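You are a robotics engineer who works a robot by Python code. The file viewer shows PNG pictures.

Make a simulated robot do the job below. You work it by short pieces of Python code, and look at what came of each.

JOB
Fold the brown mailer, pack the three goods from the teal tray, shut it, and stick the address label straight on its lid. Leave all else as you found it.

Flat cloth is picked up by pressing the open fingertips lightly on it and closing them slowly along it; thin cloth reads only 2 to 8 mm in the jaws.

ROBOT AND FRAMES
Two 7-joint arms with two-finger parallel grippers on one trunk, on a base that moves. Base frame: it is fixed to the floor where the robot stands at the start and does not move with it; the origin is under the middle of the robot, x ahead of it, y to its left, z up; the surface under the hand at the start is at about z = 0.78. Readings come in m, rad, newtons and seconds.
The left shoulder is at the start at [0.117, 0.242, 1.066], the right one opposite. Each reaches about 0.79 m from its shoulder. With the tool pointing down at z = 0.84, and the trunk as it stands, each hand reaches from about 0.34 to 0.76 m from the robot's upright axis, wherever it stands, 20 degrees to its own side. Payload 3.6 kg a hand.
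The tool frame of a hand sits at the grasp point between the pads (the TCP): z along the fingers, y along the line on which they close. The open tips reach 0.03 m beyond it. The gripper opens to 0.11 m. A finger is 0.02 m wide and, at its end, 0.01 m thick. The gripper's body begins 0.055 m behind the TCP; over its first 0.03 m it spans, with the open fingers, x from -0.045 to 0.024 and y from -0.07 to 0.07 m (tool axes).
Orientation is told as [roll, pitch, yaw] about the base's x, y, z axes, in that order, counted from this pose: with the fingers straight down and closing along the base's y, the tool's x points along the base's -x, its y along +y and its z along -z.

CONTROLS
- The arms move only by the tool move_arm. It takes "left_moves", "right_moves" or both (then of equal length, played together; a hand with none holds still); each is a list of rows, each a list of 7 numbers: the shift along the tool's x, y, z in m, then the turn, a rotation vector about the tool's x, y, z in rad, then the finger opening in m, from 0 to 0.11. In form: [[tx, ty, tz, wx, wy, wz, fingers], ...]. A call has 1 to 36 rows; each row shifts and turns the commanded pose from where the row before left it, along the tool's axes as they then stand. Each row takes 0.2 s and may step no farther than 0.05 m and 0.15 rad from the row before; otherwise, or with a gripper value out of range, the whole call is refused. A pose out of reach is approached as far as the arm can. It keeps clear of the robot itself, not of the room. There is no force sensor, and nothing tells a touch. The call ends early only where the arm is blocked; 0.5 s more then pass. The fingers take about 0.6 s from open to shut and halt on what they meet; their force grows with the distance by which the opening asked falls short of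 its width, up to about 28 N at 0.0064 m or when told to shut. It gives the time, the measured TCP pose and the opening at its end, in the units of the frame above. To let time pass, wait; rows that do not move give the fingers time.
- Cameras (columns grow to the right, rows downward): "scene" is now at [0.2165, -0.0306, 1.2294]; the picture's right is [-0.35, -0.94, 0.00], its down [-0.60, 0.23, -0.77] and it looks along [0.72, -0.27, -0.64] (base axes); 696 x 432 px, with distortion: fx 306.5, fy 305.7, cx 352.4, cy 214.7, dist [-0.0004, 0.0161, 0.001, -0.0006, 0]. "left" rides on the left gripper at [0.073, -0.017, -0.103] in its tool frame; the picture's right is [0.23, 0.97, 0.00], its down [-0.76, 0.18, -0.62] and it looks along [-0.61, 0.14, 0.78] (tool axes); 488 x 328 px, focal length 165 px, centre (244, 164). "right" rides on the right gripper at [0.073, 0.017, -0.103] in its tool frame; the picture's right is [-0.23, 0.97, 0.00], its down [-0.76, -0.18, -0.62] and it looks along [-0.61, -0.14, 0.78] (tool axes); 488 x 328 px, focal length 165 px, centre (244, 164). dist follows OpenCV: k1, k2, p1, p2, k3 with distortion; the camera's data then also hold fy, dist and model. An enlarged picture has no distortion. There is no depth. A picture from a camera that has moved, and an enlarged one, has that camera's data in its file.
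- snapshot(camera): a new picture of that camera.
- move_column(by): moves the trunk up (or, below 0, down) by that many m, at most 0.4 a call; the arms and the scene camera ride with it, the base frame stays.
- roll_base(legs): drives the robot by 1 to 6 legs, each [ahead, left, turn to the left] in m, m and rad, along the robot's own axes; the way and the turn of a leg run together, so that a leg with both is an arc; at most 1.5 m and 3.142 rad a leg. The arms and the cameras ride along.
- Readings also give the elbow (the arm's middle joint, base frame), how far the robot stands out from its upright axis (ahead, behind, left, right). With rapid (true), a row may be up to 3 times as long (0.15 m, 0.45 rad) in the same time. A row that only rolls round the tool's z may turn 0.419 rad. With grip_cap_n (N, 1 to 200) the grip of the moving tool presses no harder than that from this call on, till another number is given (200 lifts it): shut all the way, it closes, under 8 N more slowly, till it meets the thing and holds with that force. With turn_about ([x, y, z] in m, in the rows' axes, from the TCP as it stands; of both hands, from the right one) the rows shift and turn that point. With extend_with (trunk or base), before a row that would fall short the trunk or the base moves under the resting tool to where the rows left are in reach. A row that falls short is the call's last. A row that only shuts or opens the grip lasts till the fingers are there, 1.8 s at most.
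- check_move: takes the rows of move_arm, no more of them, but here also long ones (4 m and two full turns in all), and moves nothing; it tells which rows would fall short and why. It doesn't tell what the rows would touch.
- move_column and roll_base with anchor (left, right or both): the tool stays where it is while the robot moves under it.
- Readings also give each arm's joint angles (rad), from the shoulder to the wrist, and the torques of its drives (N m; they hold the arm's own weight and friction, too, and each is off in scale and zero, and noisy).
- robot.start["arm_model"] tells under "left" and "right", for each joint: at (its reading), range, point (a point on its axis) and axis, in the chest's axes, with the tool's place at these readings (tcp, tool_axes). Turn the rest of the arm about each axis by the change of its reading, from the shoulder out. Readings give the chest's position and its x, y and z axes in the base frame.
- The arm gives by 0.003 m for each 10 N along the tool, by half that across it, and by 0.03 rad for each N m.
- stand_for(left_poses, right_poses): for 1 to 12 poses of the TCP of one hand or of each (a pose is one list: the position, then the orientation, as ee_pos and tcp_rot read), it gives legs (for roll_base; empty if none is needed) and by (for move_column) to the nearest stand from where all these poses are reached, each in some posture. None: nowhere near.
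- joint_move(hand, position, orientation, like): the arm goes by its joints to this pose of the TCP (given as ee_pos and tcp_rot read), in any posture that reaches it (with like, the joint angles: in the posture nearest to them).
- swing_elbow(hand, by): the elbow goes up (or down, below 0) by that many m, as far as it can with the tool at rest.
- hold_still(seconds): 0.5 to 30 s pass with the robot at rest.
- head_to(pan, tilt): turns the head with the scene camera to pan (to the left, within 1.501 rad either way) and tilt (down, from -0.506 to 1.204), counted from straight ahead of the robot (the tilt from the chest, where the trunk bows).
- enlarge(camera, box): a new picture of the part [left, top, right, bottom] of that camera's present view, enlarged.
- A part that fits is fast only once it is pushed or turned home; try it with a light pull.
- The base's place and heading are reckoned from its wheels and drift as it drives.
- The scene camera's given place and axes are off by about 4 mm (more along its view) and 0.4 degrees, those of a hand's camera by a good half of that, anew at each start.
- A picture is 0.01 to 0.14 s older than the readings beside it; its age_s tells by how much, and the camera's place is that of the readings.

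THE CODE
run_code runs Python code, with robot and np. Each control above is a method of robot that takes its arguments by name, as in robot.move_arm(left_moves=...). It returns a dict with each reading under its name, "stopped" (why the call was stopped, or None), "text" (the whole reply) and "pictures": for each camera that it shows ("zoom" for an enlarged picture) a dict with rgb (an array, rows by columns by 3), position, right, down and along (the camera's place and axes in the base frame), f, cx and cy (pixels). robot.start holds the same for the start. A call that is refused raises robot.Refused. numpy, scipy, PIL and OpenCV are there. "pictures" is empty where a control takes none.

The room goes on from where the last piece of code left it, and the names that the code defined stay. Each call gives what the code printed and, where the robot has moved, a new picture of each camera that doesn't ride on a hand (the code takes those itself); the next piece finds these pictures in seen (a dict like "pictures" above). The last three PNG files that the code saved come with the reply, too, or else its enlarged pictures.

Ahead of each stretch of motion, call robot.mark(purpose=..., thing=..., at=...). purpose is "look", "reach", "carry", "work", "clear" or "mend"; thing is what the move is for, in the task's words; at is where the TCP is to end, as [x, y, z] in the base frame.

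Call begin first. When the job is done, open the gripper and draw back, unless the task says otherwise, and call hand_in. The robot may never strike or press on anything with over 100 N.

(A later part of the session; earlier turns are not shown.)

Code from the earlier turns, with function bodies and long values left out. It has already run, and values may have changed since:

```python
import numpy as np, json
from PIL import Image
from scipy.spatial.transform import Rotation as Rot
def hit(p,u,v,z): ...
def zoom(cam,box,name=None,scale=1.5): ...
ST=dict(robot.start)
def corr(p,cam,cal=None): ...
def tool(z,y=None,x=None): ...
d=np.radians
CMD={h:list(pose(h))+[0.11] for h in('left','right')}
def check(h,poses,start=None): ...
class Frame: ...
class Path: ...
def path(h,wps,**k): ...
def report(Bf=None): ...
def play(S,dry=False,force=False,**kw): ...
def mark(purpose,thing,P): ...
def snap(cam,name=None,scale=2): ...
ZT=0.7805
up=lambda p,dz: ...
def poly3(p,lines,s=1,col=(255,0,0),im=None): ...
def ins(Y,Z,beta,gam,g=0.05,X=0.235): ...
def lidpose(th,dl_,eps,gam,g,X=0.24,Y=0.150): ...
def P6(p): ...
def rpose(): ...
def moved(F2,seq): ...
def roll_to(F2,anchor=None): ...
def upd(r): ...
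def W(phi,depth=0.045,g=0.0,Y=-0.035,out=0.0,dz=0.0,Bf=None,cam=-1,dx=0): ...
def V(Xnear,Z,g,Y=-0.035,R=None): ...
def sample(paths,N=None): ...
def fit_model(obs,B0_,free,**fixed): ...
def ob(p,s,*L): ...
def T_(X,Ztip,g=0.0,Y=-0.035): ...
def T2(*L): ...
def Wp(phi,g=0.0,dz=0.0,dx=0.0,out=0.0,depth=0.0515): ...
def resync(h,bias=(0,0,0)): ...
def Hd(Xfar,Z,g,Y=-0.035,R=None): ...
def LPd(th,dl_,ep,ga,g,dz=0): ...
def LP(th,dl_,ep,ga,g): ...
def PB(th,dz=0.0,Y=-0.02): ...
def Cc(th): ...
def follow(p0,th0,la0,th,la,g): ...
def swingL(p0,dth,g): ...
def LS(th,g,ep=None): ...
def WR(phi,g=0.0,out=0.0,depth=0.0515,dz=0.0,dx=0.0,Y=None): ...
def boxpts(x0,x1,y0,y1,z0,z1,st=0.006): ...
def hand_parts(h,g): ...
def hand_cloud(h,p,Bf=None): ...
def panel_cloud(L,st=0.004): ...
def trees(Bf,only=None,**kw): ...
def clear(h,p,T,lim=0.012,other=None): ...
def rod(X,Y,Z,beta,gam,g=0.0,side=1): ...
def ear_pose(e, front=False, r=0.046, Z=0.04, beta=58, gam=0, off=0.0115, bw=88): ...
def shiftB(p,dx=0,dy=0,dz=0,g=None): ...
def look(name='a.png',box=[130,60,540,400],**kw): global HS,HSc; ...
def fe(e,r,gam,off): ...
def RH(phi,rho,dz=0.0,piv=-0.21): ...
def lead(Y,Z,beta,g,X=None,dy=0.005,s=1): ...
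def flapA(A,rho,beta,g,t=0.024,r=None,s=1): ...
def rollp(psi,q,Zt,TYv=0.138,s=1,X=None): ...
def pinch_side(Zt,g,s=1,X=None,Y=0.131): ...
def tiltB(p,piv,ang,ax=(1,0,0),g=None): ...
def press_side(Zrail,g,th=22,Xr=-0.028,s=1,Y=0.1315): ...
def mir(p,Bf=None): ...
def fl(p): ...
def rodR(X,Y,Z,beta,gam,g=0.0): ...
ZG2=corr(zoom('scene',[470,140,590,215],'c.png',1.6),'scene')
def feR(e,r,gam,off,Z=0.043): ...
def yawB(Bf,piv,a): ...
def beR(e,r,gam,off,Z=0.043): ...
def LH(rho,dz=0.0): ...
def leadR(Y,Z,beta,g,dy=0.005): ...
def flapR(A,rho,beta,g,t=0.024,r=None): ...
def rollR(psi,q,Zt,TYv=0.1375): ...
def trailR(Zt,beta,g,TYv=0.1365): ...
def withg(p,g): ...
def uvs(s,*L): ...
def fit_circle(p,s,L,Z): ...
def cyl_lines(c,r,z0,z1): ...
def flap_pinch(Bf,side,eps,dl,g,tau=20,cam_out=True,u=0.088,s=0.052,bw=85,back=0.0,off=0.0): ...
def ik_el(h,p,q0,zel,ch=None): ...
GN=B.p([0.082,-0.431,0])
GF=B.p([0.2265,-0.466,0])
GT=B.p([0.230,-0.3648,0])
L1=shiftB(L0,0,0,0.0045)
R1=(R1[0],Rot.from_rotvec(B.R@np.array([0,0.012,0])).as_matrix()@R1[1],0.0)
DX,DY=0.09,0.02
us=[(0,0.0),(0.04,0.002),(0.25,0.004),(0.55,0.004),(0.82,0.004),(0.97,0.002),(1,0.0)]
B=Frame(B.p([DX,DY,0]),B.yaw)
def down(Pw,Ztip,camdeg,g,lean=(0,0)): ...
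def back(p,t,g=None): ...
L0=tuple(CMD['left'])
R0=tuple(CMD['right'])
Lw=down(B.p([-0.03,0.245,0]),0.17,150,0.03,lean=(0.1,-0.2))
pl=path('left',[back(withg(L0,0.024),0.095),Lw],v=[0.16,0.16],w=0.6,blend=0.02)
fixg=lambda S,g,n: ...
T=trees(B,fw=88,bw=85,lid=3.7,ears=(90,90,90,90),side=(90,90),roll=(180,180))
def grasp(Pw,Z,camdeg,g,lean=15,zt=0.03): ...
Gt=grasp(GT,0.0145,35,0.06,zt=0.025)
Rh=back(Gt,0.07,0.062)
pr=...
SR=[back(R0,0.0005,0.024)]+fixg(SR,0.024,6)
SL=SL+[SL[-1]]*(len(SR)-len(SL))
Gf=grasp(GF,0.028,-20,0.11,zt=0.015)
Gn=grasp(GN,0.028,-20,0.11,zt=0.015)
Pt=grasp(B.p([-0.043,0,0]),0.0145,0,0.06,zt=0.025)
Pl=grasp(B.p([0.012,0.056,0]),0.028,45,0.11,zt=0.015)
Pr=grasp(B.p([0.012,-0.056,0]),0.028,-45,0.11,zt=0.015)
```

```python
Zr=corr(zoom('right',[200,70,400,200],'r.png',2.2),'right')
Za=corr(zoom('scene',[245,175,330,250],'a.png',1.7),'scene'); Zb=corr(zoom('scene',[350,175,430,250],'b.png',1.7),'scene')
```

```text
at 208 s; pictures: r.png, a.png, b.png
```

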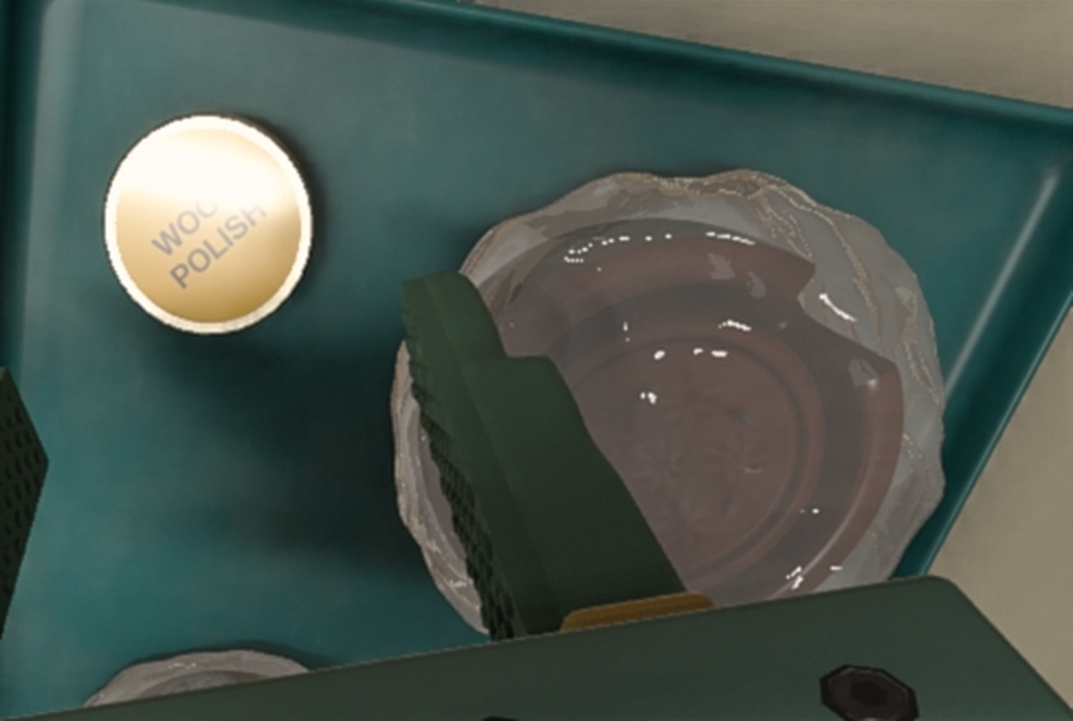

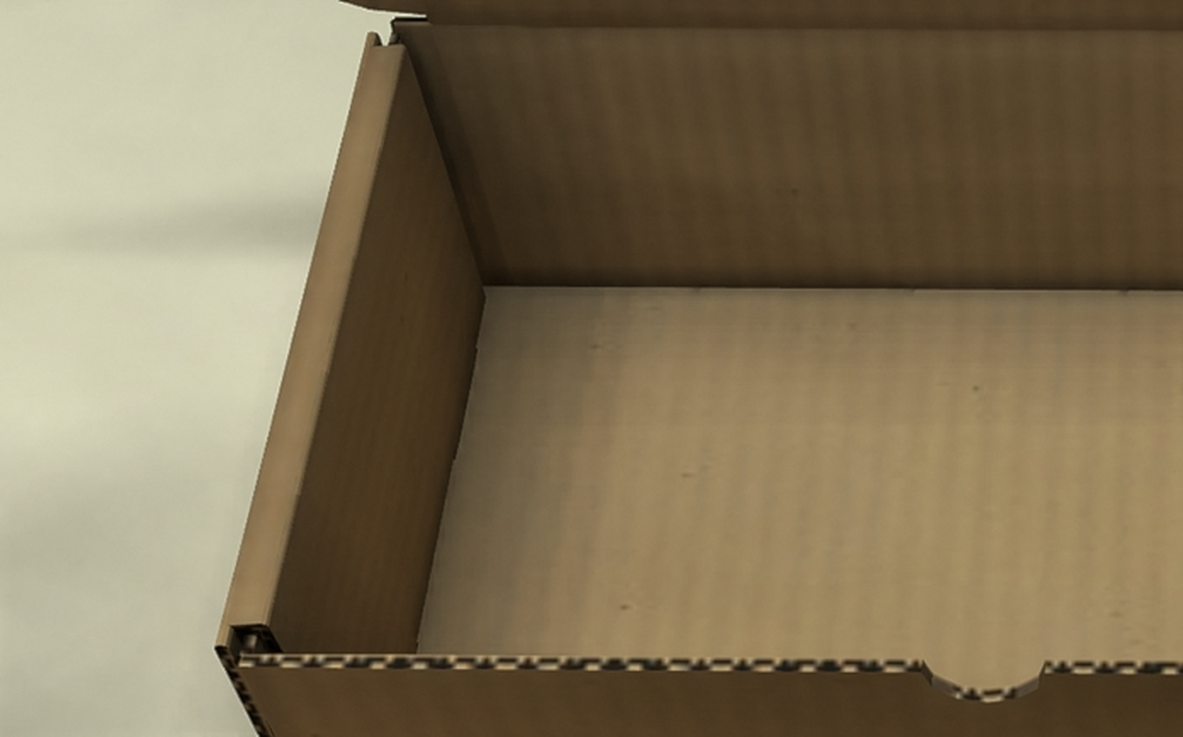

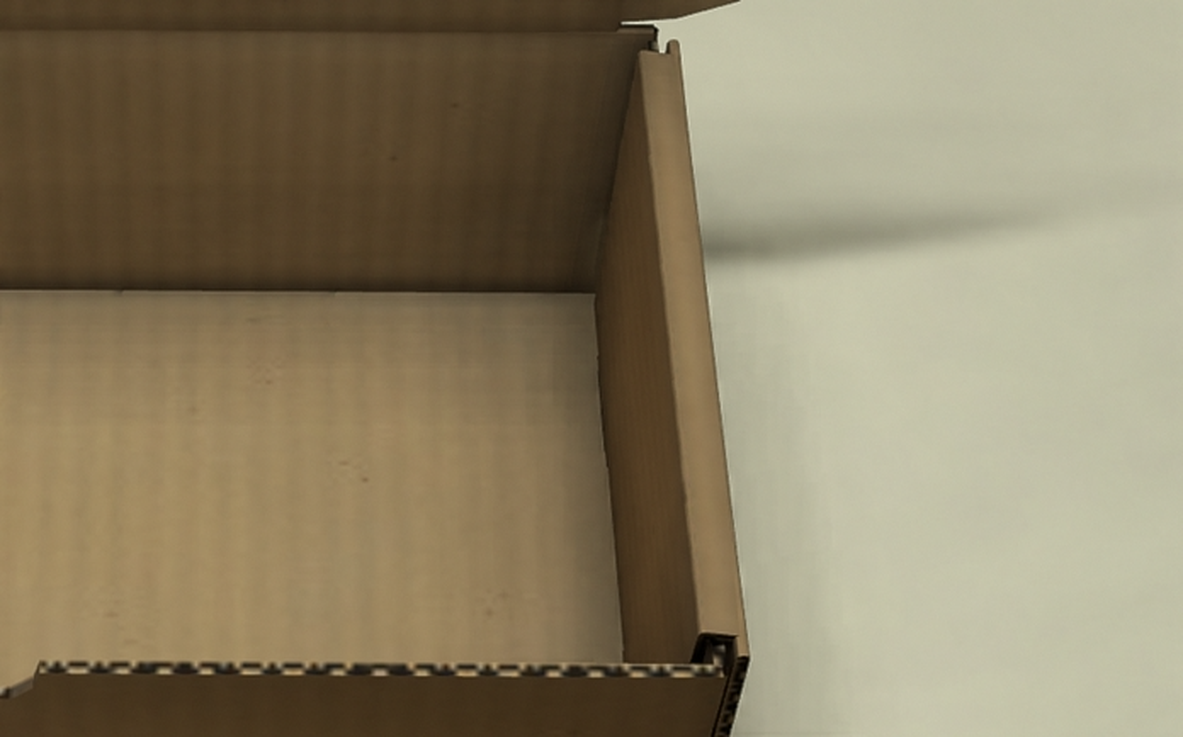

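```python
f=lambda p,s,L,Z:[np.round(B.inv(hit(p,u,v,ZT+Z))[:2]*1000,1).tolist() for u,v in uvs(s,*L)]
print('left foot',f(Za,1.7,[(485,290),(455,455),(417,645)],0.0035),'right foot',f(Zb,1.7,[(595,295),(606,465),(623,660)],0.0035))
print('left strip',f(Za,1.7,[(405,47),(270,627)],0.083),'outer',f(Za,1.7,[(368,35),(216,645)],0.082),'right strip',f(Zb,1.7,[(640,55),(700,635)],0.083),'outer',f(Zb,1.7,[(680,42),(748,655)],0.082))
print('fw top',f(Za,1.7,[(240,656),(900,661)],0.0825),f(Zb,1.7,[(60,662),(720,665)],0.0825),'bw top',f(Za,1.7,[(395,22)],0.0825),f(Zb,1.7,[(655,28)],0.0825))
print('tin',end=' '); ct=T2((ZG2,1.6,273,362),(Zr,2.2,208,224)); print(B.inv(GT))
print('far rim ends'); T2((ZG2,1.6,690,165),(Zr,2.2,815,265)); T2((ZG2,1.6,793,192),(Zr,2.2,895,365)); print(B.inv(GF))
for Z in (0.047,0.052): fit_circle(Zr,2.2,[(520,300),(600,235),(700,222),(810,262),(897,370),(900,440),(860,540)],Z)
for Z in (0.047,0.052): fit_circle(ZG2,1.6,[(680,163),(600,180),(555,225),(830,200),(900,255),(933,330),(900,390)],Z)
fit_circle(Zr,2.2,[(392,400),(480,240),(620,175),(745,172),(860,225),(930,330)],0.008)
fit_circle(Zr,2.2,[(860,225),(930,330),(943,480),(895,575),(410,530),(470,620)],0.05)
```

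```text
left foot [[72.4, 128.2], [25.9, 127.7], [-23.1, 128.0]] right foot [[72.1, -126.6], [24.3, -125.6], [-25.8, -125.4]]
left strip [[72.9, 129.4], [-69.5, 129.7]] outer [[77.2, 138.0], [-72.7, 139.0]] right strip [[71.8, -127.9], [-70.1, -127.1]] outer [[76.5, -136.7], [-73.6, -135.5]]
fw top [[-75.3, 134.0], [-75.8, 16.6]] [[-75.9, -12.9], [-76.0, -130.2]] bw top [[80.5, 132.9]] [[80.1, -131.7]]
tin [ 138.2 -382.9   19.7] [[-0.9, -0.3], [0.4, 0.6]]
[ 0.14   -0.3848  0.    ]
far rim ends
[ 177.  -486.5   50.6] [[-3.1, 0.4], [2.2, 1.9]]
[ 168.1 -510.2   49.8] [[-0.9, 0.2], [0.7, 0.5]]
[ 0.1365 -0.486   0.    ]
Z 0.047 c [ 133.2 -482.8] dia 91.7 res [-1.4  1.7  0.6 -1.3 -0.2  0.1  0.4]
Z 0.052 c [ 134.1 -480.1] dia 89.0 res [-1.4  1.6  0.6 -1.2 -0.2  0.1  0.4]
Z 0.047 c [ 139.4 -488.5] dia 86.3 res [-0.7 -0.7  0.9  0.8  0.3 -0.4 -0.2]
Z 0.052 c [ 134.3 -484. ] dia 85.4 res [-0.7 -0.7  0.9  0.8  0.2 -0.4 -0.2]
Z 0.008 c [ 130.5 -499.1] dia 127.0 res [-1.   1.8 -0.1 -0.9 -0.8  1. ]
Z 0.05 c [ 134.  -485.6] dia 101.6 res [ 1.  -1.9 -0.1  1.3  1.1 -1.4]
at 208 s; pictures: none, as the robot has not moved
```

```python
B=Frame(B.p([0.0005,0.001,0]),B.yaw)
off=B.R@np.array([-0.0017,0.002,0]); GT=GT+off; GF=GF+off; GN=GN+off
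Gt=grasp(GT,0.0155,35,0.06,zt=0.025)
mark('reach','wood polish tin',Gt[0])
SR=sample({'right':path('right',[Gt],v=0.11)})['right']
SR+=[withg(Gt,0.034)]
r=play({'right':SR}); report(B)
pR=snap('right','r.png')
```

```text
6 rows, t= 210.3
left tcp [118.6 248.1 199.2] err mm [-2.3 -1.3 -0.1] mrad [ 0. -8.  7.] g 0.0301 q [ 1.23  1.03 -0.94  1.92  2.1  -1.97  0.92] elb [-0.07  0.5   0.32]
right tcp [ 147.2 -408.2   37.6] err mm [-0.3  0.4 -2. ] mrad [2. 4. 1.] g 0.0443 q [ 1.54  0.63 -1.84  0.83 -1.59  1.1  -0.78] elb [-0.17 -0.39  0.33]
left tcp [-35.4 248.  199.2] err mm [-2.  -1.8 -0.1] mrad [ 2. -8.  7.] g 0.0301 q [ 1.23  1.03 -0.94  1.92  2.1  -1.97  0.92] elb [-0.28  0.46  0.32]
right tcp [ 132.1 -387.2   37.6] err mm [-0.4  0.4 -2. ] mrad [1. 4. 1.] g 0.0443 q [ 1.54  0.63 -1.84  0.83 -1.59  1.1  -0.78] elb [-0.18 -0.44  0.33]
at 210 s; pictures: scene, r.png
```

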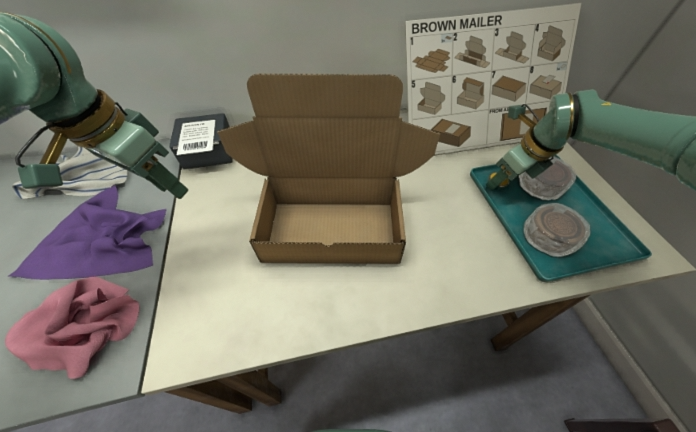

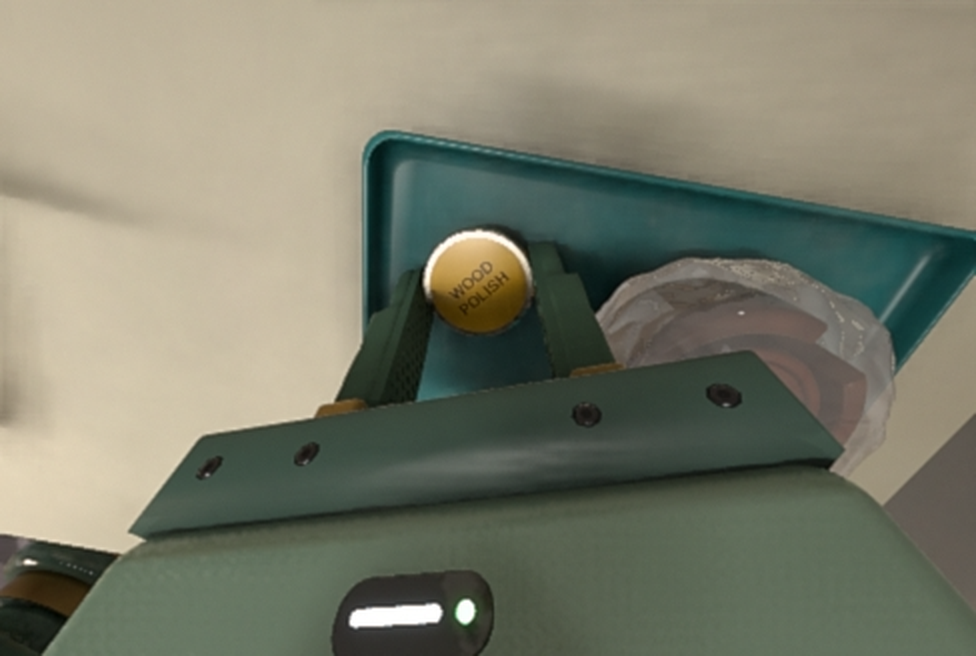

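```python
g=0.034
Pt=grasp(B.p([-0.041,0,0]),0.015,0,g,zt=0.025)
wps=[grasp(B.p([0.115,-0.372,0]),0.06,33,g,zt=0.025),grasp(B.p([-0.015,-0.25,0]),0.118,18,g,zt=0.025),grasp(B.p([-0.036,-0.09,0]),0.115,6,g,zt=0.025),grasp(B.p([-0.039,-0.005,0]),0.06,0,g,zt=0.025),Pt]
SR=sample({'right':path('right',wps,v=[0.18,0.23,0.23,0.2,0.09],blend=[0.025,0.04,0.03,0.02])})['right']
T=trees(B,fw=88,bw=85,lid=3.7,ears=(90,90,90,90),side=(89,89),roll=(180,180))
for b in SR: print(np.round(B.inv(b[0]+b[1][:,2]*0.03),3),clear('right',b,T))
mark('carry','wood polish tin',Pt[0])
r=play({'right':SR}); report(B)
pR=snap('right','r.png')
```

```text
[ 0.133 -0.38   0.022] zmin body 92 | 
[ 0.117 -0.37   0.049] zmin body 120 | 
[ 0.089 -0.346  0.067] zmin body 138 | 
[ 0.06  -0.318  0.08 ] zmin body 151 | 
[ 0.03  -0.291  0.094] zmin body 164 | 
[ 0.001 -0.261  0.106] zmin body 177 | 
[-0.016 -0.223  0.112] zmin body 183 | 
[-0.023 -0.181  0.112] zmin body 182 | 
[-0.028 -0.139  0.111] zmin body 182 | 
[-0.033 -0.097  0.108] zmin body 178 | 
[-0.036 -0.063  0.092] zmin body 163 | 
[-0.037 -0.031  0.072] zmin body 143 | 
[-0.038 -0.008  0.051] zmin body 121 | 
[-0.039 -0.002  0.033] zmin body 103 | 
[-0.039 -0.001  0.016] zmin body 87 | f+-base 11, f+-fw 8, f--base 11, f--fw 8
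[-0.04  0.    0.01] zmin body 81 | body-fw 7, f+-base 5, f+-fw 7, f--base 5, f--fw 7
16 rows, t= 213.9
left tcp [118.6 248.3 199.2] err mm [-2.3 -1.1 -0.1] mrad [ 0. -8.  5.] g 0.0301 q [ 1.23  1.04 -0.94  1.92  2.11 -1.98  0.93] elb [-0.07  0.5   0.32]
right tcp [54.1  9.3 36.6] err mm [ 0.   1.1 -2.5] mrad [ 2.  0. -0.] g 0.0443 q [ 1.6   0.04 -1.95  1.54 -2.39  1.41  1.26] elb [-0.08 -0.23  0.33]
left tcp [-35.5 248.2 199.2] err mm [-2.  -1.6 -0.1] mrad [ 2. -8.  5.] g 0.0301 q [ 1.23  1.04 -0.94  1.92  2.11 -1.98  0.93] elb [-0.28  0.46  0.32]
right tcp [-47.7   1.1  36.6] err mm [-0.2  1.1 -2.5] mrad [ 2.  1. -0.] g 0.0443 q [ 1.6   0.04 -1.95  1.54 -2.39  1.41  1.26] elb [-0.13 -0.26  0.33]
at 214 s; pictures: scene, r.png
```

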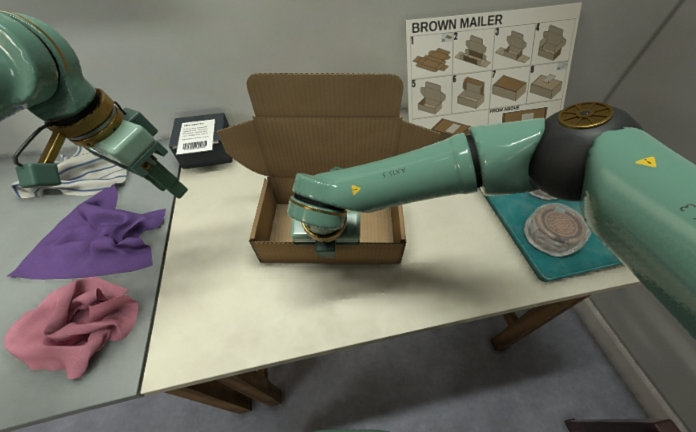

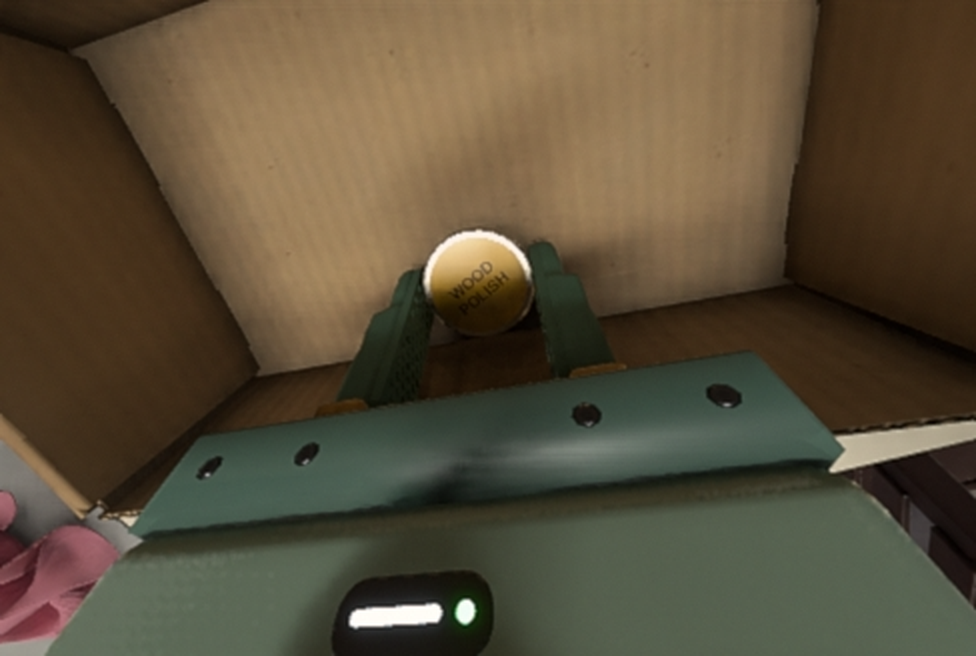

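```python
def gset(Pw,cam,g,dz=0.0): return grasp(Pw,0.032+dz,cam,g,lean=18,zt=0.015)
R0=tuple(CMD['right'])
Gf=gset(GF,-20,0.11); Rh=up(back(Gf,0.02),0.045)
wps=[grasp(B.p([-0.036,-0.01,0]),0.075,0,0.062,zt=0.025),grasp(B.p([-0.034,-0.1,0]),0.112,-3,0.07,zt=0.025),grasp(B.p([-0.02,-0.26,0]),0.118,-10,0.09,zt=0.025),Rh]
SR=[up(withg(R0,0.058),0.0005)]+[withg(p,max(p[2],0.058)) for p in sample({'right':path('right',wps,v=[0.16,0.22,0.24,0.23],blend=[0.025,0.03,0.05])})['right']]
for b in SR: print(np.round(B.inv(b[0]+b[1][:,2]*0.03),3),round(b[2],3),clear('right',b,T))
print(check('right',SR+[Gf]))
mark('reach','coaster set (far)',Gf[0])
r=play({'right':SR}); report(B)
pR=snap('right','r.png'); Zr=corr(zoom('right',[140,50,340,190],'b.png',2.2),'right')
```

```text
[-0.04   0.     0.011] 0.058 zmin body 81 | body-fw 7, f+-base 5, f+-fw 7, f--base 5, f--fw 7
[-0.039 -0.002  0.022] 0.058 zmin body 92 | f+-fw 10, f--fw 10
[-0.036 -0.007  0.051] 0.058 zmin body 121 | 
[-0.034 -0.03   0.078] 0.064 zmin body 149 | 
[-0.033 -0.069  0.095] 0.067 zmin body 165 | 
[-0.032 -0.111  0.106] 0.071 zmin body 177 | 
[-0.028 -0.157  0.109] 0.077 zmin body 180 | 
[-0.024 -0.203  0.111] 0.083 zmin body 181 | 
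[-0.016 -0.248  0.112] 0.088 zmin body 182 | 
[ 0.002 -0.289  0.109] 0.093 zmin body 179 | 
[ 0.026 -0.326  0.104] 0.096 zmin body 173 | 
[ 0.05  -0.362  0.099] 0.099 zmin body 168 | 
[ 0.075 -0.399  0.094] 0.102 zmin body 162 | 
[ 0.1   -0.435  0.089] 0.106 zmin body 156 | 
[ 0.123 -0.471  0.084] 0.109 zmin body 151 | 
[ 0.133 -0.484  0.082] 0.11 zmin body 149 | 
every row is in reach
16 rows, t= 218.0
left tcp [118.6 248.1 199.3] err mm [-2.3 -1.3  0. ] mrad [ 0. -8.  5.] g 0.0301 q [ 1.23  1.03 -0.94  1.92  2.1  -1.97  0.92] elb [-0.07  0.51  0.31]
right tcp [ 119.4 -498.6  108. ] err mm [ 0.  -0.1 -2.3] mrad [4. 5. 1.] g 0.1093 q [ 1.71  0.83 -1.91  1.06 -1.92  1.17  0.32] elb [-0.2  -0.44  0.37]
left tcp [-35.4 248.  199.3] err mm [-2.  -1.8  0. ] mrad [ 2. -8.  5.] g 0.0301 q [ 1.23  1.03 -0.94  1.92  2.1  -1.97  0.92] elb [-0.28  0.46  0.31]
right tcp [ 124.2 -481.4  108. ] err mm [ 0.1 -0.1 -2.3] mrad [3. 5. 1.] g 0.1093 q [ 1.71  0.83 -1.91  1.06 -1.92  1.17  0.32] elb [-0.2  -0.49  0.37]
at 218 s; pictures: scene, r.png, b.png
```

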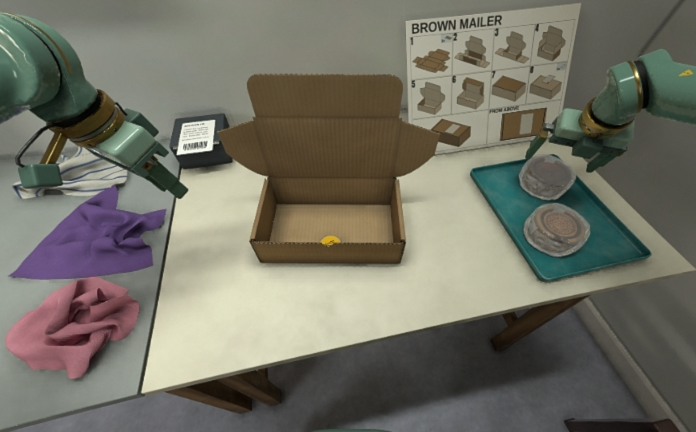

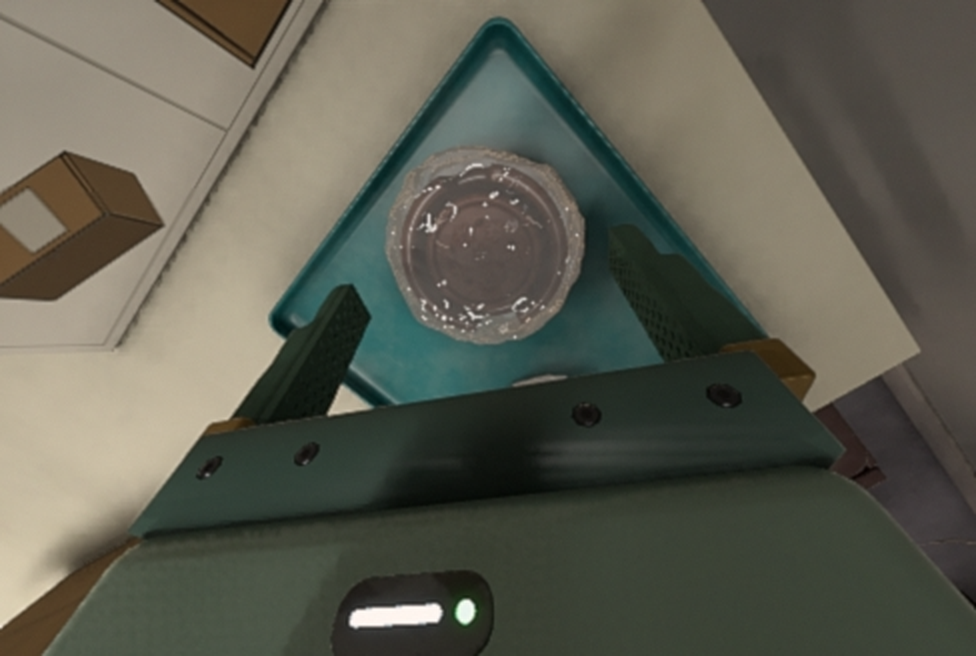

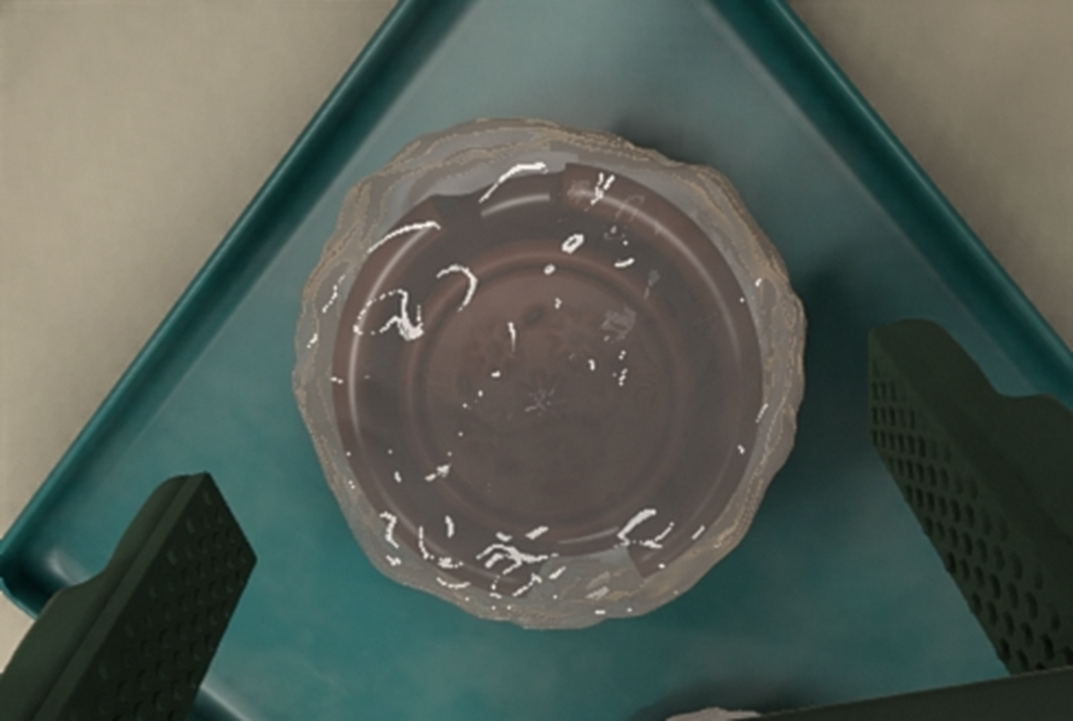

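```python
c1,r1=fit_circle(Zr,2.2,[(335,380),(360,265),(430,198),(600,170),(700,230),(760,360),(740,480),(660,570),(500,592),(380,520)],0.05)
c2,r2=fit_circle(Zr,2.2,[(293,380),(310,275),(355,185),(470,120),(590,128),(720,175),(800,310),(790,440),(740,540),(640,615),(530,628),(375,560)],0.047)
print(B.inv(GF))
Image.fromarray(poly3(Zr,cyl_lines(c1,0.051,0.004,0.05),2.2)).save('b.png')
```

```text
Z 0.05 c [ 133.5 -484.3] dia 86.2 res [-0.6  0.5 -0.3  0.   0.  -0.1 -0.   0.2 -0.4  0.6]
Z 0.047 c [ 133.9 -483.9] dia 103.7 res [-0.1 -0.3  1.2  0.1 -2.2  0.8  1.1 -0.6 -0.3  0.4 -0.3  0.1]
[ 0.1343 -0.485   0.    ]
at 218 s; pictures: b.png
```

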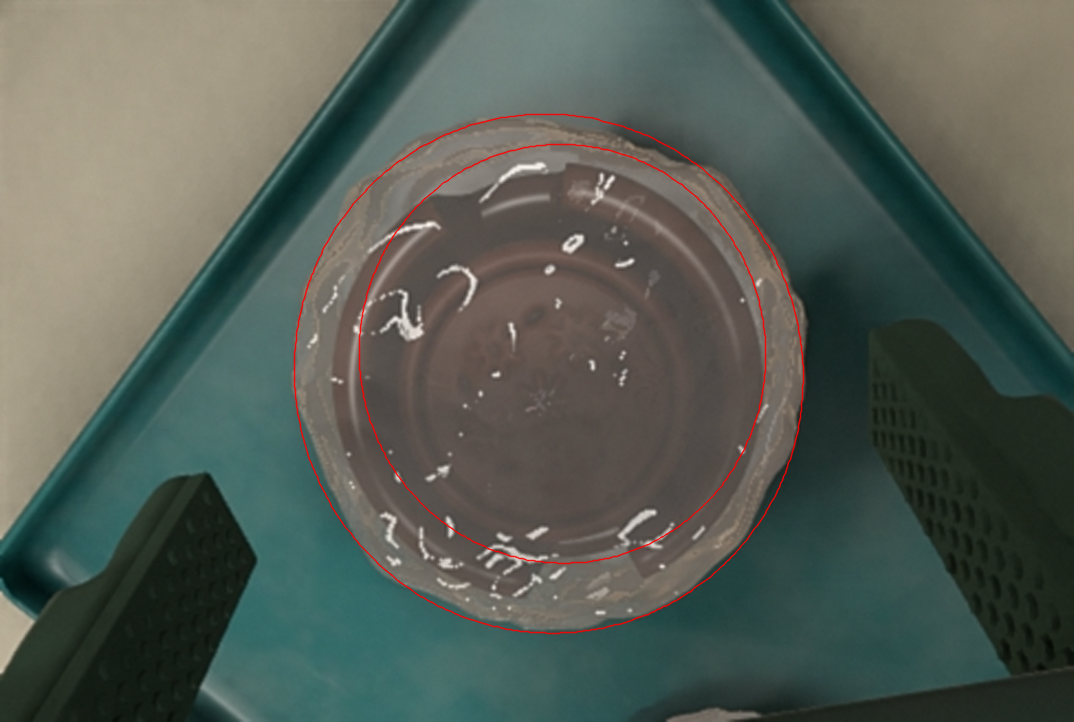

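```python
rim=np.array(f(Zr,2.2,[(765,15),(1060,385)],0.018))/1000; print(rim)
GF=B.p([0.1337,-0.4841,0]); Gf=gset(GF,-20,0.11)
n=rim[1]-rim[0]; n=np.array([-n[1],n[0]])/np.linalg.norm(n)
C=hand_cloud('right',Gf)
for k in ('f+','f-'):
    P=np.array([B.inv(x) for x in C[k]]); P=P[P[:,2]<0.024]; print(k,np.round(P.mean(0),3),'zmin',P[:,2].min().round(4),'to rim',np.abs((P[:,:2]-rim[0])@n).min().round(4))
```

```text
[[ 0.1719 -0.5589]
 [ 0.0718 -0.5815]]
f+ [ 0.115 -0.541  0.02 ] zmin 0.0146 to rim 0.019
f- [ 0.156 -0.428  0.02 ] zmin 0.0146 to rim 0.12
at 218 s; pictures: none, as the robot has not moved
```

```python
SR=sample({'right':path('right',[back(Gf,0.02),Gf],v=[0.1,0.08],blend=0.01)})['right']
r=play({'right':SR+[withg(Gf,0.07)]}); report(B); print(ST['right_joint torques']); tq0=np.array(ST['right_joint torques'])
pR=snap('right','r.png')
```

```text
6 rows, t= 219.8
left tcp [118.6 248.1 199.2] err mm [-2.3 -1.3 -0.1] mrad [ 0. -8.  5.] g 0.0301 q [ 1.23  1.03 -0.94  1.92  2.1  -1.97  0.92] elb [-0.07  0.51  0.31]
right tcp [ 124.9 -501.3   44.1] err mm [ 0.6 -0.5 -2.2] mrad [-5.  3.  2.] g 0.0985 q [ 1.55  0.74 -1.87  0.88 -1.87  1.04  0.3 ] elb [-0.19 -0.42  0.33]
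left tcp [-35.4 248.  199.2] err mm [-2.  -1.8 -0.1] mrad [ 2. -8.  5.] g 0.0301 q [ 1.23  1.03 -0.94  1.92  2.1  -1.97  0.92] elb [-0.28  0.46  0.31]
right tcp [ 130.1 -482.9   44.1] err mm [ 0.7 -0.4 -2.2] mrad [-5.  2.  2.] g 0.0985 q [ 1.55  0.74 -1.87  0.88 -1.87  1.04  0.3 ] elb [-0.19 -0.47  0.33]
[17.61, 2.05, 5.38, -0.77, -0.23, -0.51, 0.03]
at 220 s; pictures: scene, r.png
```

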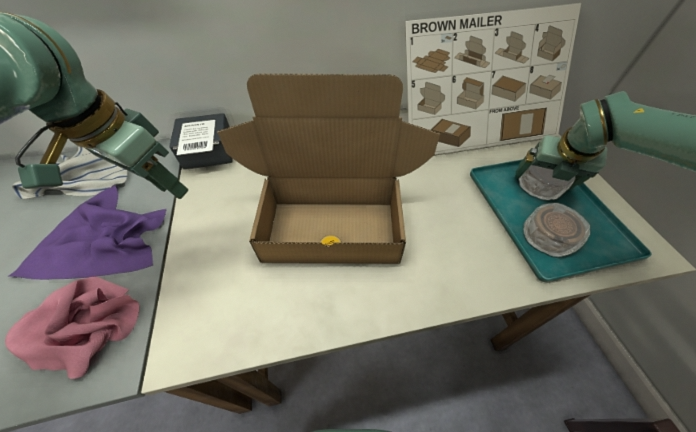

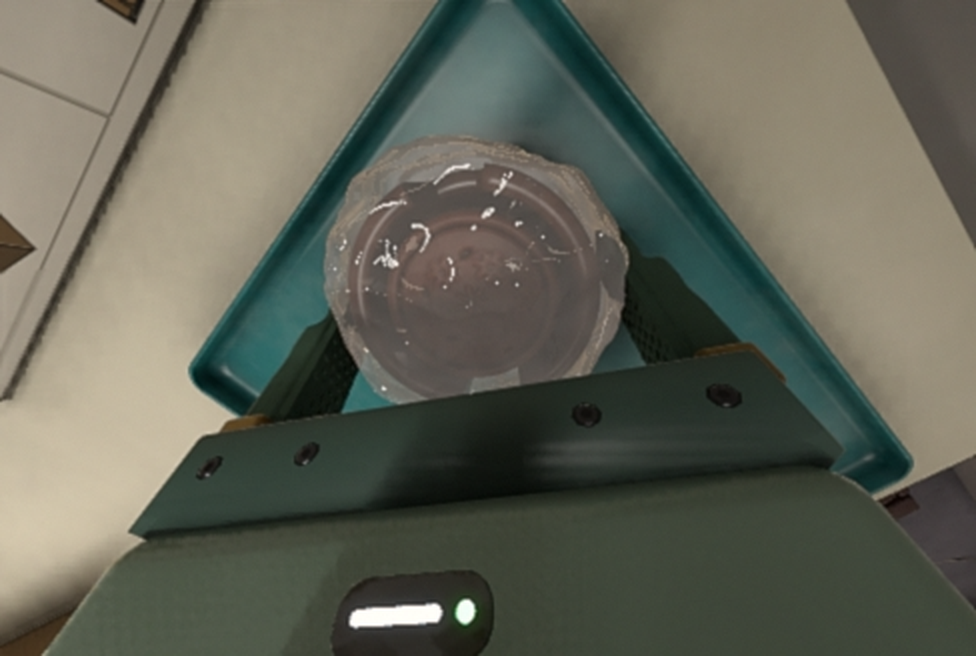

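```python
g=0.07
PL=B.p([0.012,0.056,0]); Pl=gset(PL,35,g,dz=-0.0005)
wps=[gset(B.p([0.122,-0.474,0]),-19,g,0.075),gset(B.p([-0.008,-0.28,0]),-2,g,0.108),gset(B.p([-0.006,-0.02,0]),27,g,0.106),gset(B.p([0.008,0.056,0]),35,g,0.07),gset(PL,35,g,0.03),Pl]
SR=sample({'right':path('right',wps,v=[0.15,0.23,0.23,0.17,0.12,0.07],blend=[0.025,0.05,0.03,0.02,0.01])})['right']
def setcloud(p):
    c=p[0]+p[1][:,2]*0.015; t=np.linspace(0,2*np.pi,50)
    return np.vstack([np.c_[c[0]+0.052*np.cos(t),c[1]+0.052*np.sin(t),np.full(50,c[2]+z)] for z in np.linspace(-0.031,0.02,10)])
for b in SR:
    sc=setcloud(b); print(np.round(B.inv(b[0]+b[1][:,2]*0.015),3),clear('right',b,T),'| set',min((round(t.query(sc)[0].min(),3),k) for k,t in T.items() if k!='base'))
play({'right':SR},dry=True)
```

```text
[ 0.132 -0.483  0.043] zmin body 96 |  | set (np.float64(0.252), 'dR')
[ 0.128 -0.479  0.071] zmin body 123 |  | set (np.float64(0.24), 'dR')
[ 0.12  -0.471  0.1  ] zmin body 153 |  | set (np.float64(0.227), 'dR')
[ 0.098 -0.438  0.113] zmin body 166 |  | set (np.float64(0.191), 'dR')
[ 0.073 -0.401  0.119] zmin body 172 |  | set (np.float64(0.153), 'dR')
[ 0.049 -0.365  0.126] zmin body 178 |  | set (np.float64(0.119), 'dR')
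[ 0.024 -0.328  0.132] zmin body 185 |  | set (np.float64(0.091), 'dR')
[ 0.003 -0.289  0.137] zmin body 190 |  | set (np.float64(0.069), 'dR')
[-0.007 -0.245  0.14 ] zmin body 192 |  | set (np.float64(0.049), 'dR')
[-0.007 -0.2    0.139] zmin body 192 |  | set (np.float64(0.028), 'outR')
[-0.007 -0.155  0.139] zmin body 192 |  | set (np.float64(0.024), 'inR')
[-0.007 -0.11   0.139] zmin body 191 |  | set (np.float64(0.024), 'inR')
[-0.006 -0.065  0.138] zmin body 191 |  | set (np.float64(0.027), 'inR')
[-0.005 -0.023  0.135] zmin body 188 |  | set (np.float64(0.029), 'fw')
[-0.     0.01   0.124] zmin body 176 |  | set (np.float64(0.026), 'fw')
[0.005 0.04  0.11 ] zmin body 162 | cam-lid 11, cam-tuck 9 | set (np.float64(0.023), 'bw')
[0.009 0.055 0.088] zmin body 141 | cam-lid 4, cam-tuck 8 | set (np.float64(0.017), 'bw')
[0.012 0.056 0.066] zmin body 118 | cam-lid 2, cam-tuck 11 | set (np.float64(0.012), 'bw')
[0.012 0.056 0.05 ] zmin body 103 | cam-lid 1 | set (np.float64(0.01), 'bw')
[0.012 0.056 0.037] zmin body 89 | body-fw 8, cam-lid 2 | set (np.float64(0.009), 'bw')
[0.012 0.056 0.031] zmin body 84 | body-fw 3, cam-lid 2, f+-base 11, f--base 11 | set (np.float64(0.009), 'bw')
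21 rows: every row is in reach
at 220 s; pictures: scene
```

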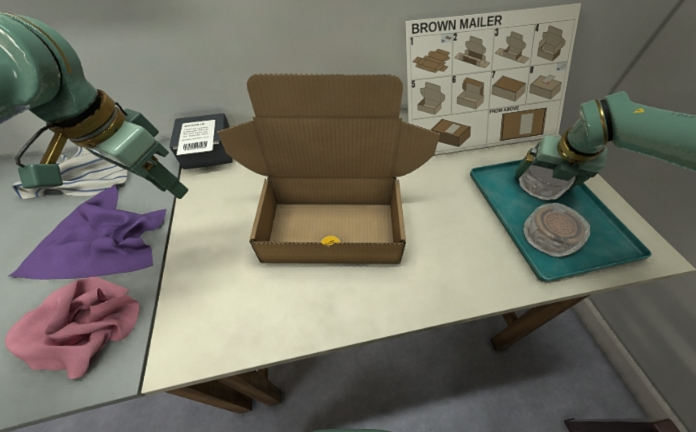

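```python
PL=B.p([0.011,0.056,0]); Pl=gset(PL,45,g,dz=-0.0005)
wps=[gset(B.p([0.122,-0.474,0]),-19,g,0.075),gset(B.p([-0.008,-0.28,0]),2,g,0.108),gset(B.p([-0.006,-0.02,0]),36,g,0.106),gset(B.p([0.007,0.056,0]),45,g,0.07),gset(PL,45,g,0.03),Pl]
SR=sample({'right':path('right',wps,v=[0.15,0.23,0.23,0.17,0.12,0.07],blend=[0.025,0.05,0.03,0.02,0.01])})['right']
print([clear('right',b,T) for b in SR[-6:]],clear('right',withg(Pl,0.108),T))
mark('carry','coaster set (far)',Pl[0])
r=play({'right':SR}); report(B); pR=snap('right','r.png'); look(box=[220,60,480,280])
```

```text
['zmin body 162 | cam-tuck 11', 'zmin body 141 | cam-lid 7, cam-tuck 10', 'zmin body 118 | cam-lid 4', 'zmin body 103 | cam-lid 3', 'zmin body 89 | body-fw 8, cam-lid 3', 'zmin body 84 | body-fw 2, cam-lid 3, f+-base 11, f--base 11'] zmin body 84 | body-fw 2, cam-lid 3, f+-base 11, f+-bw 8, f--base 11
21 rows, t= 224.5
left tcp [118.8 248.3 199.1] err mm [-2.2 -1.1 -0.2] mrad [ 0. -8.  7.] g 0.0301 q [ 1.23  1.03 -0.94  1.92  2.1  -1.97  0.92] elb [-0.07  0.51  0.32]
right tcp [118.7  49.4  42.9] err mm [-0.5  1.3 -2.9] mrad [ 3.  3. -2.] g 0.0985 q [ 1.57 -0.04 -1.9   1.22 -2.11  1.11  0.31] elb [-0.08 -0.21  0.33]
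left tcp [-35.3 248.3 199.1] err mm [-1.9 -1.5 -0.2] mrad [ 2. -8.  7.] g 0.0301 q [ 1.23  1.03 -0.94  1.92  2.1  -1.97  0.92] elb [-0.28  0.46  0.32]
right tcp [ 7.  53.9 42.9] err mm [-0.8  1.2 -2.9] mrad [ 2.  4. -2.] g 0.0985 q [ 1.57 -0.04 -1.9   1.22 -2.11  1.11  0.31] elb [-0.13 -0.24  0.33]
at 225 s; pictures: scene, r.png, a.png
```

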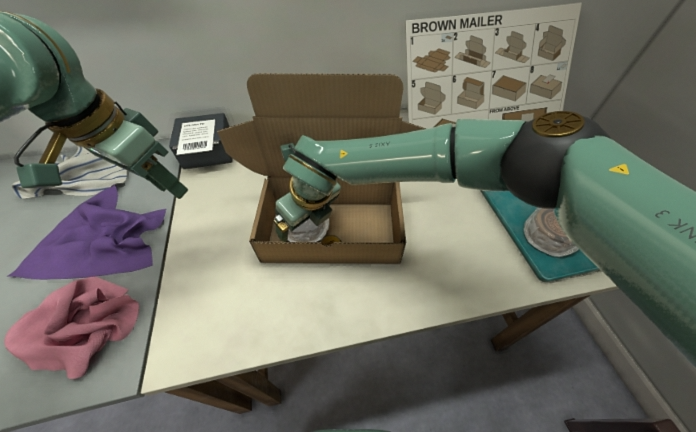

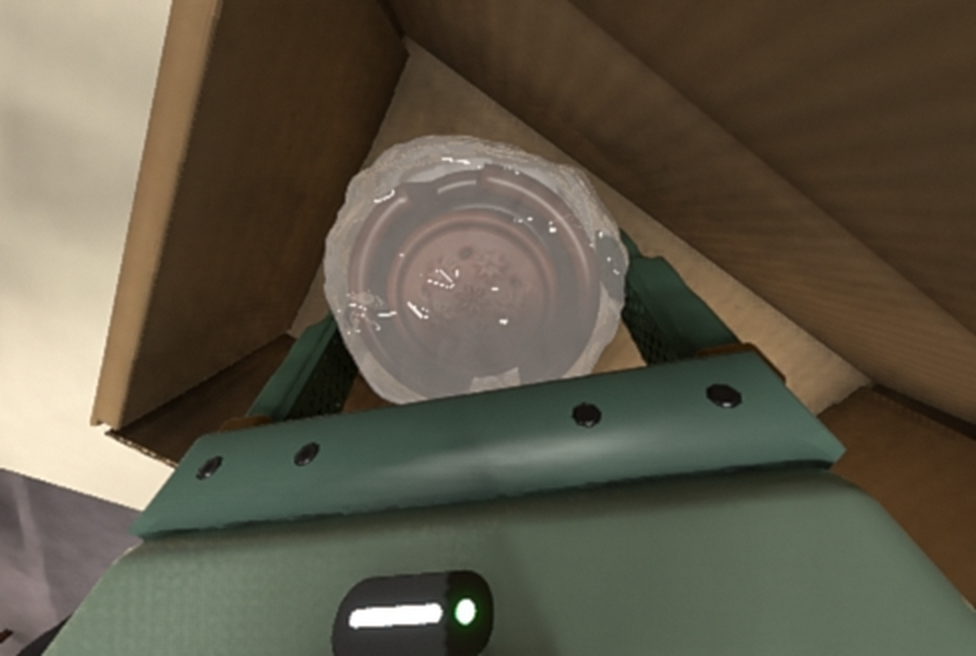

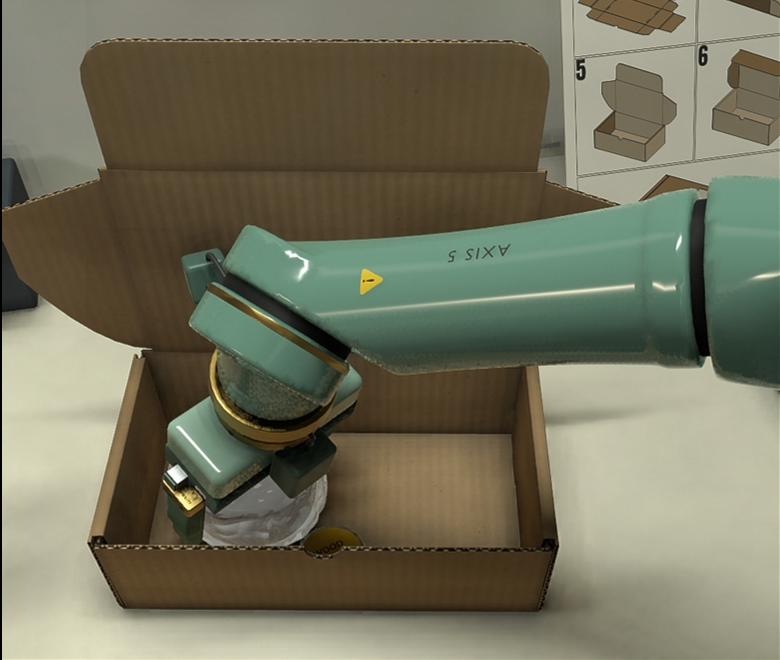

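```python
R0=tuple(CMD['right'])
Gn=gset(GN,-20,0.11); Rh=up(back(Gn,0.02),0.045)
wps=[gset(B.p([0.006,0.052,0]),45,0.11,0.055),gset(B.p([-0.008,-0.04,0]),32,0.11,0.09),gset(B.p([-0.015,-0.26,0]),3,0.11,0.09),Rh]
SR=[up(withg(R0,0.11),-0.0005),up(withg(R0,0.11),0.002)]+[withg(p,0.11) for p in sample({'right':Path(up(withg(R0,0.11),0.002),wps,v=[0.14,0.22,0.24,0.23],blend=[0.015,0.03,0.05])})['right']]
for b in SR: print(np.round(B.inv(b[0]+b[1][:,2]*0.03),3),round(b[2],3),clear('right',b,T))
mark('reach','coaster set (near)',Gn[0])
r=play({'right':SR}); report(B)
Zr=corr(zoom('right',[140,50,340,190],'b.png',2.2),'right'); look(box=[220,60,480,280])
```

```text
[0.014 0.059 0.017] 0.11 zmin body 84 | body-fw 2, cam-lid 3, f+-base 11, f+-bw 8, f--base 11
[0.014 0.059 0.019] 0.11 zmin body 86 | body-fw 4, cam-lid 3, f+-bw 8
[0.013 0.058 0.03 ] 0.11 zmin body 97 | cam-lid 5, f+-bw 10
[0.011 0.056 0.057] 0.11 zmin body 124 | cam-lid 7
[0.006 0.032 0.081] 0.11 zmin body 148 | cam-lid 12
[ 0.    -0.009  0.097] 0.11 zmin body 164 | 
[-0.004 -0.054  0.107] 0.11 zmin body 174 | 
[-0.006 -0.102  0.108] 0.11 zmin body 175 | 
[-0.007 -0.15   0.108] 0.11 zmin body 175 | 
[-0.008 -0.199  0.108] 0.11 zmin body 175 | 
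[-0.01  -0.247  0.107] 0.11 zmin body 174 | 
[-0.01  -0.294  0.103] 0.11 zmin body 170 | 
[-0.011 -0.34   0.097] 0.11 zmin body 164 | 
[-0.011 -0.386  0.09 ] 0.11 zmin body 157 | 
[-0.011 -0.431  0.084] 0.11 zmin body 151 | 
[-0.012 -0.449  0.082] 0.11 zmin body 149 | 
16 rows, t= 228.4
left tcp [118.5 248.1 199.2] err mm [-2.4 -1.3 -0.1] mrad [ 0. -8.  7.] g 0.0301 q [ 1.23  1.03 -0.94  1.92  2.1  -1.97  0.92] elb [-0.07  0.51  0.32]
right tcp [ -14.7 -432.7  107.7] err mm [-0.3  0.9 -2.6] mrad [ 3. -1.  0.] g 0.1101 q [ 1.85  1.23 -2.03  1.87 -2.28  1.25  0.77] elb [-0.32 -0.49  0.39]
left tcp [-35.5 248.1 199.2] err mm [-2.1 -1.8 -0.1] mrad [ 2. -8.  7.] g 0.0301 q [ 1.23  1.03 -0.94  1.92  2.1  -1.97  0.92] elb [-0.27  0.46  0.32]
right tcp [ -20.8 -445.5  107.7] err mm [-0.5  0.8 -2.6] mrad [3. 0. 0.] g 0.1101 q [ 1.85  1.23 -2.03  1.87 -2.28  1.25  0.77] elb [-0.31 -0.56  0.39]
at 228 s; pictures: scene, b.png, a.png
```

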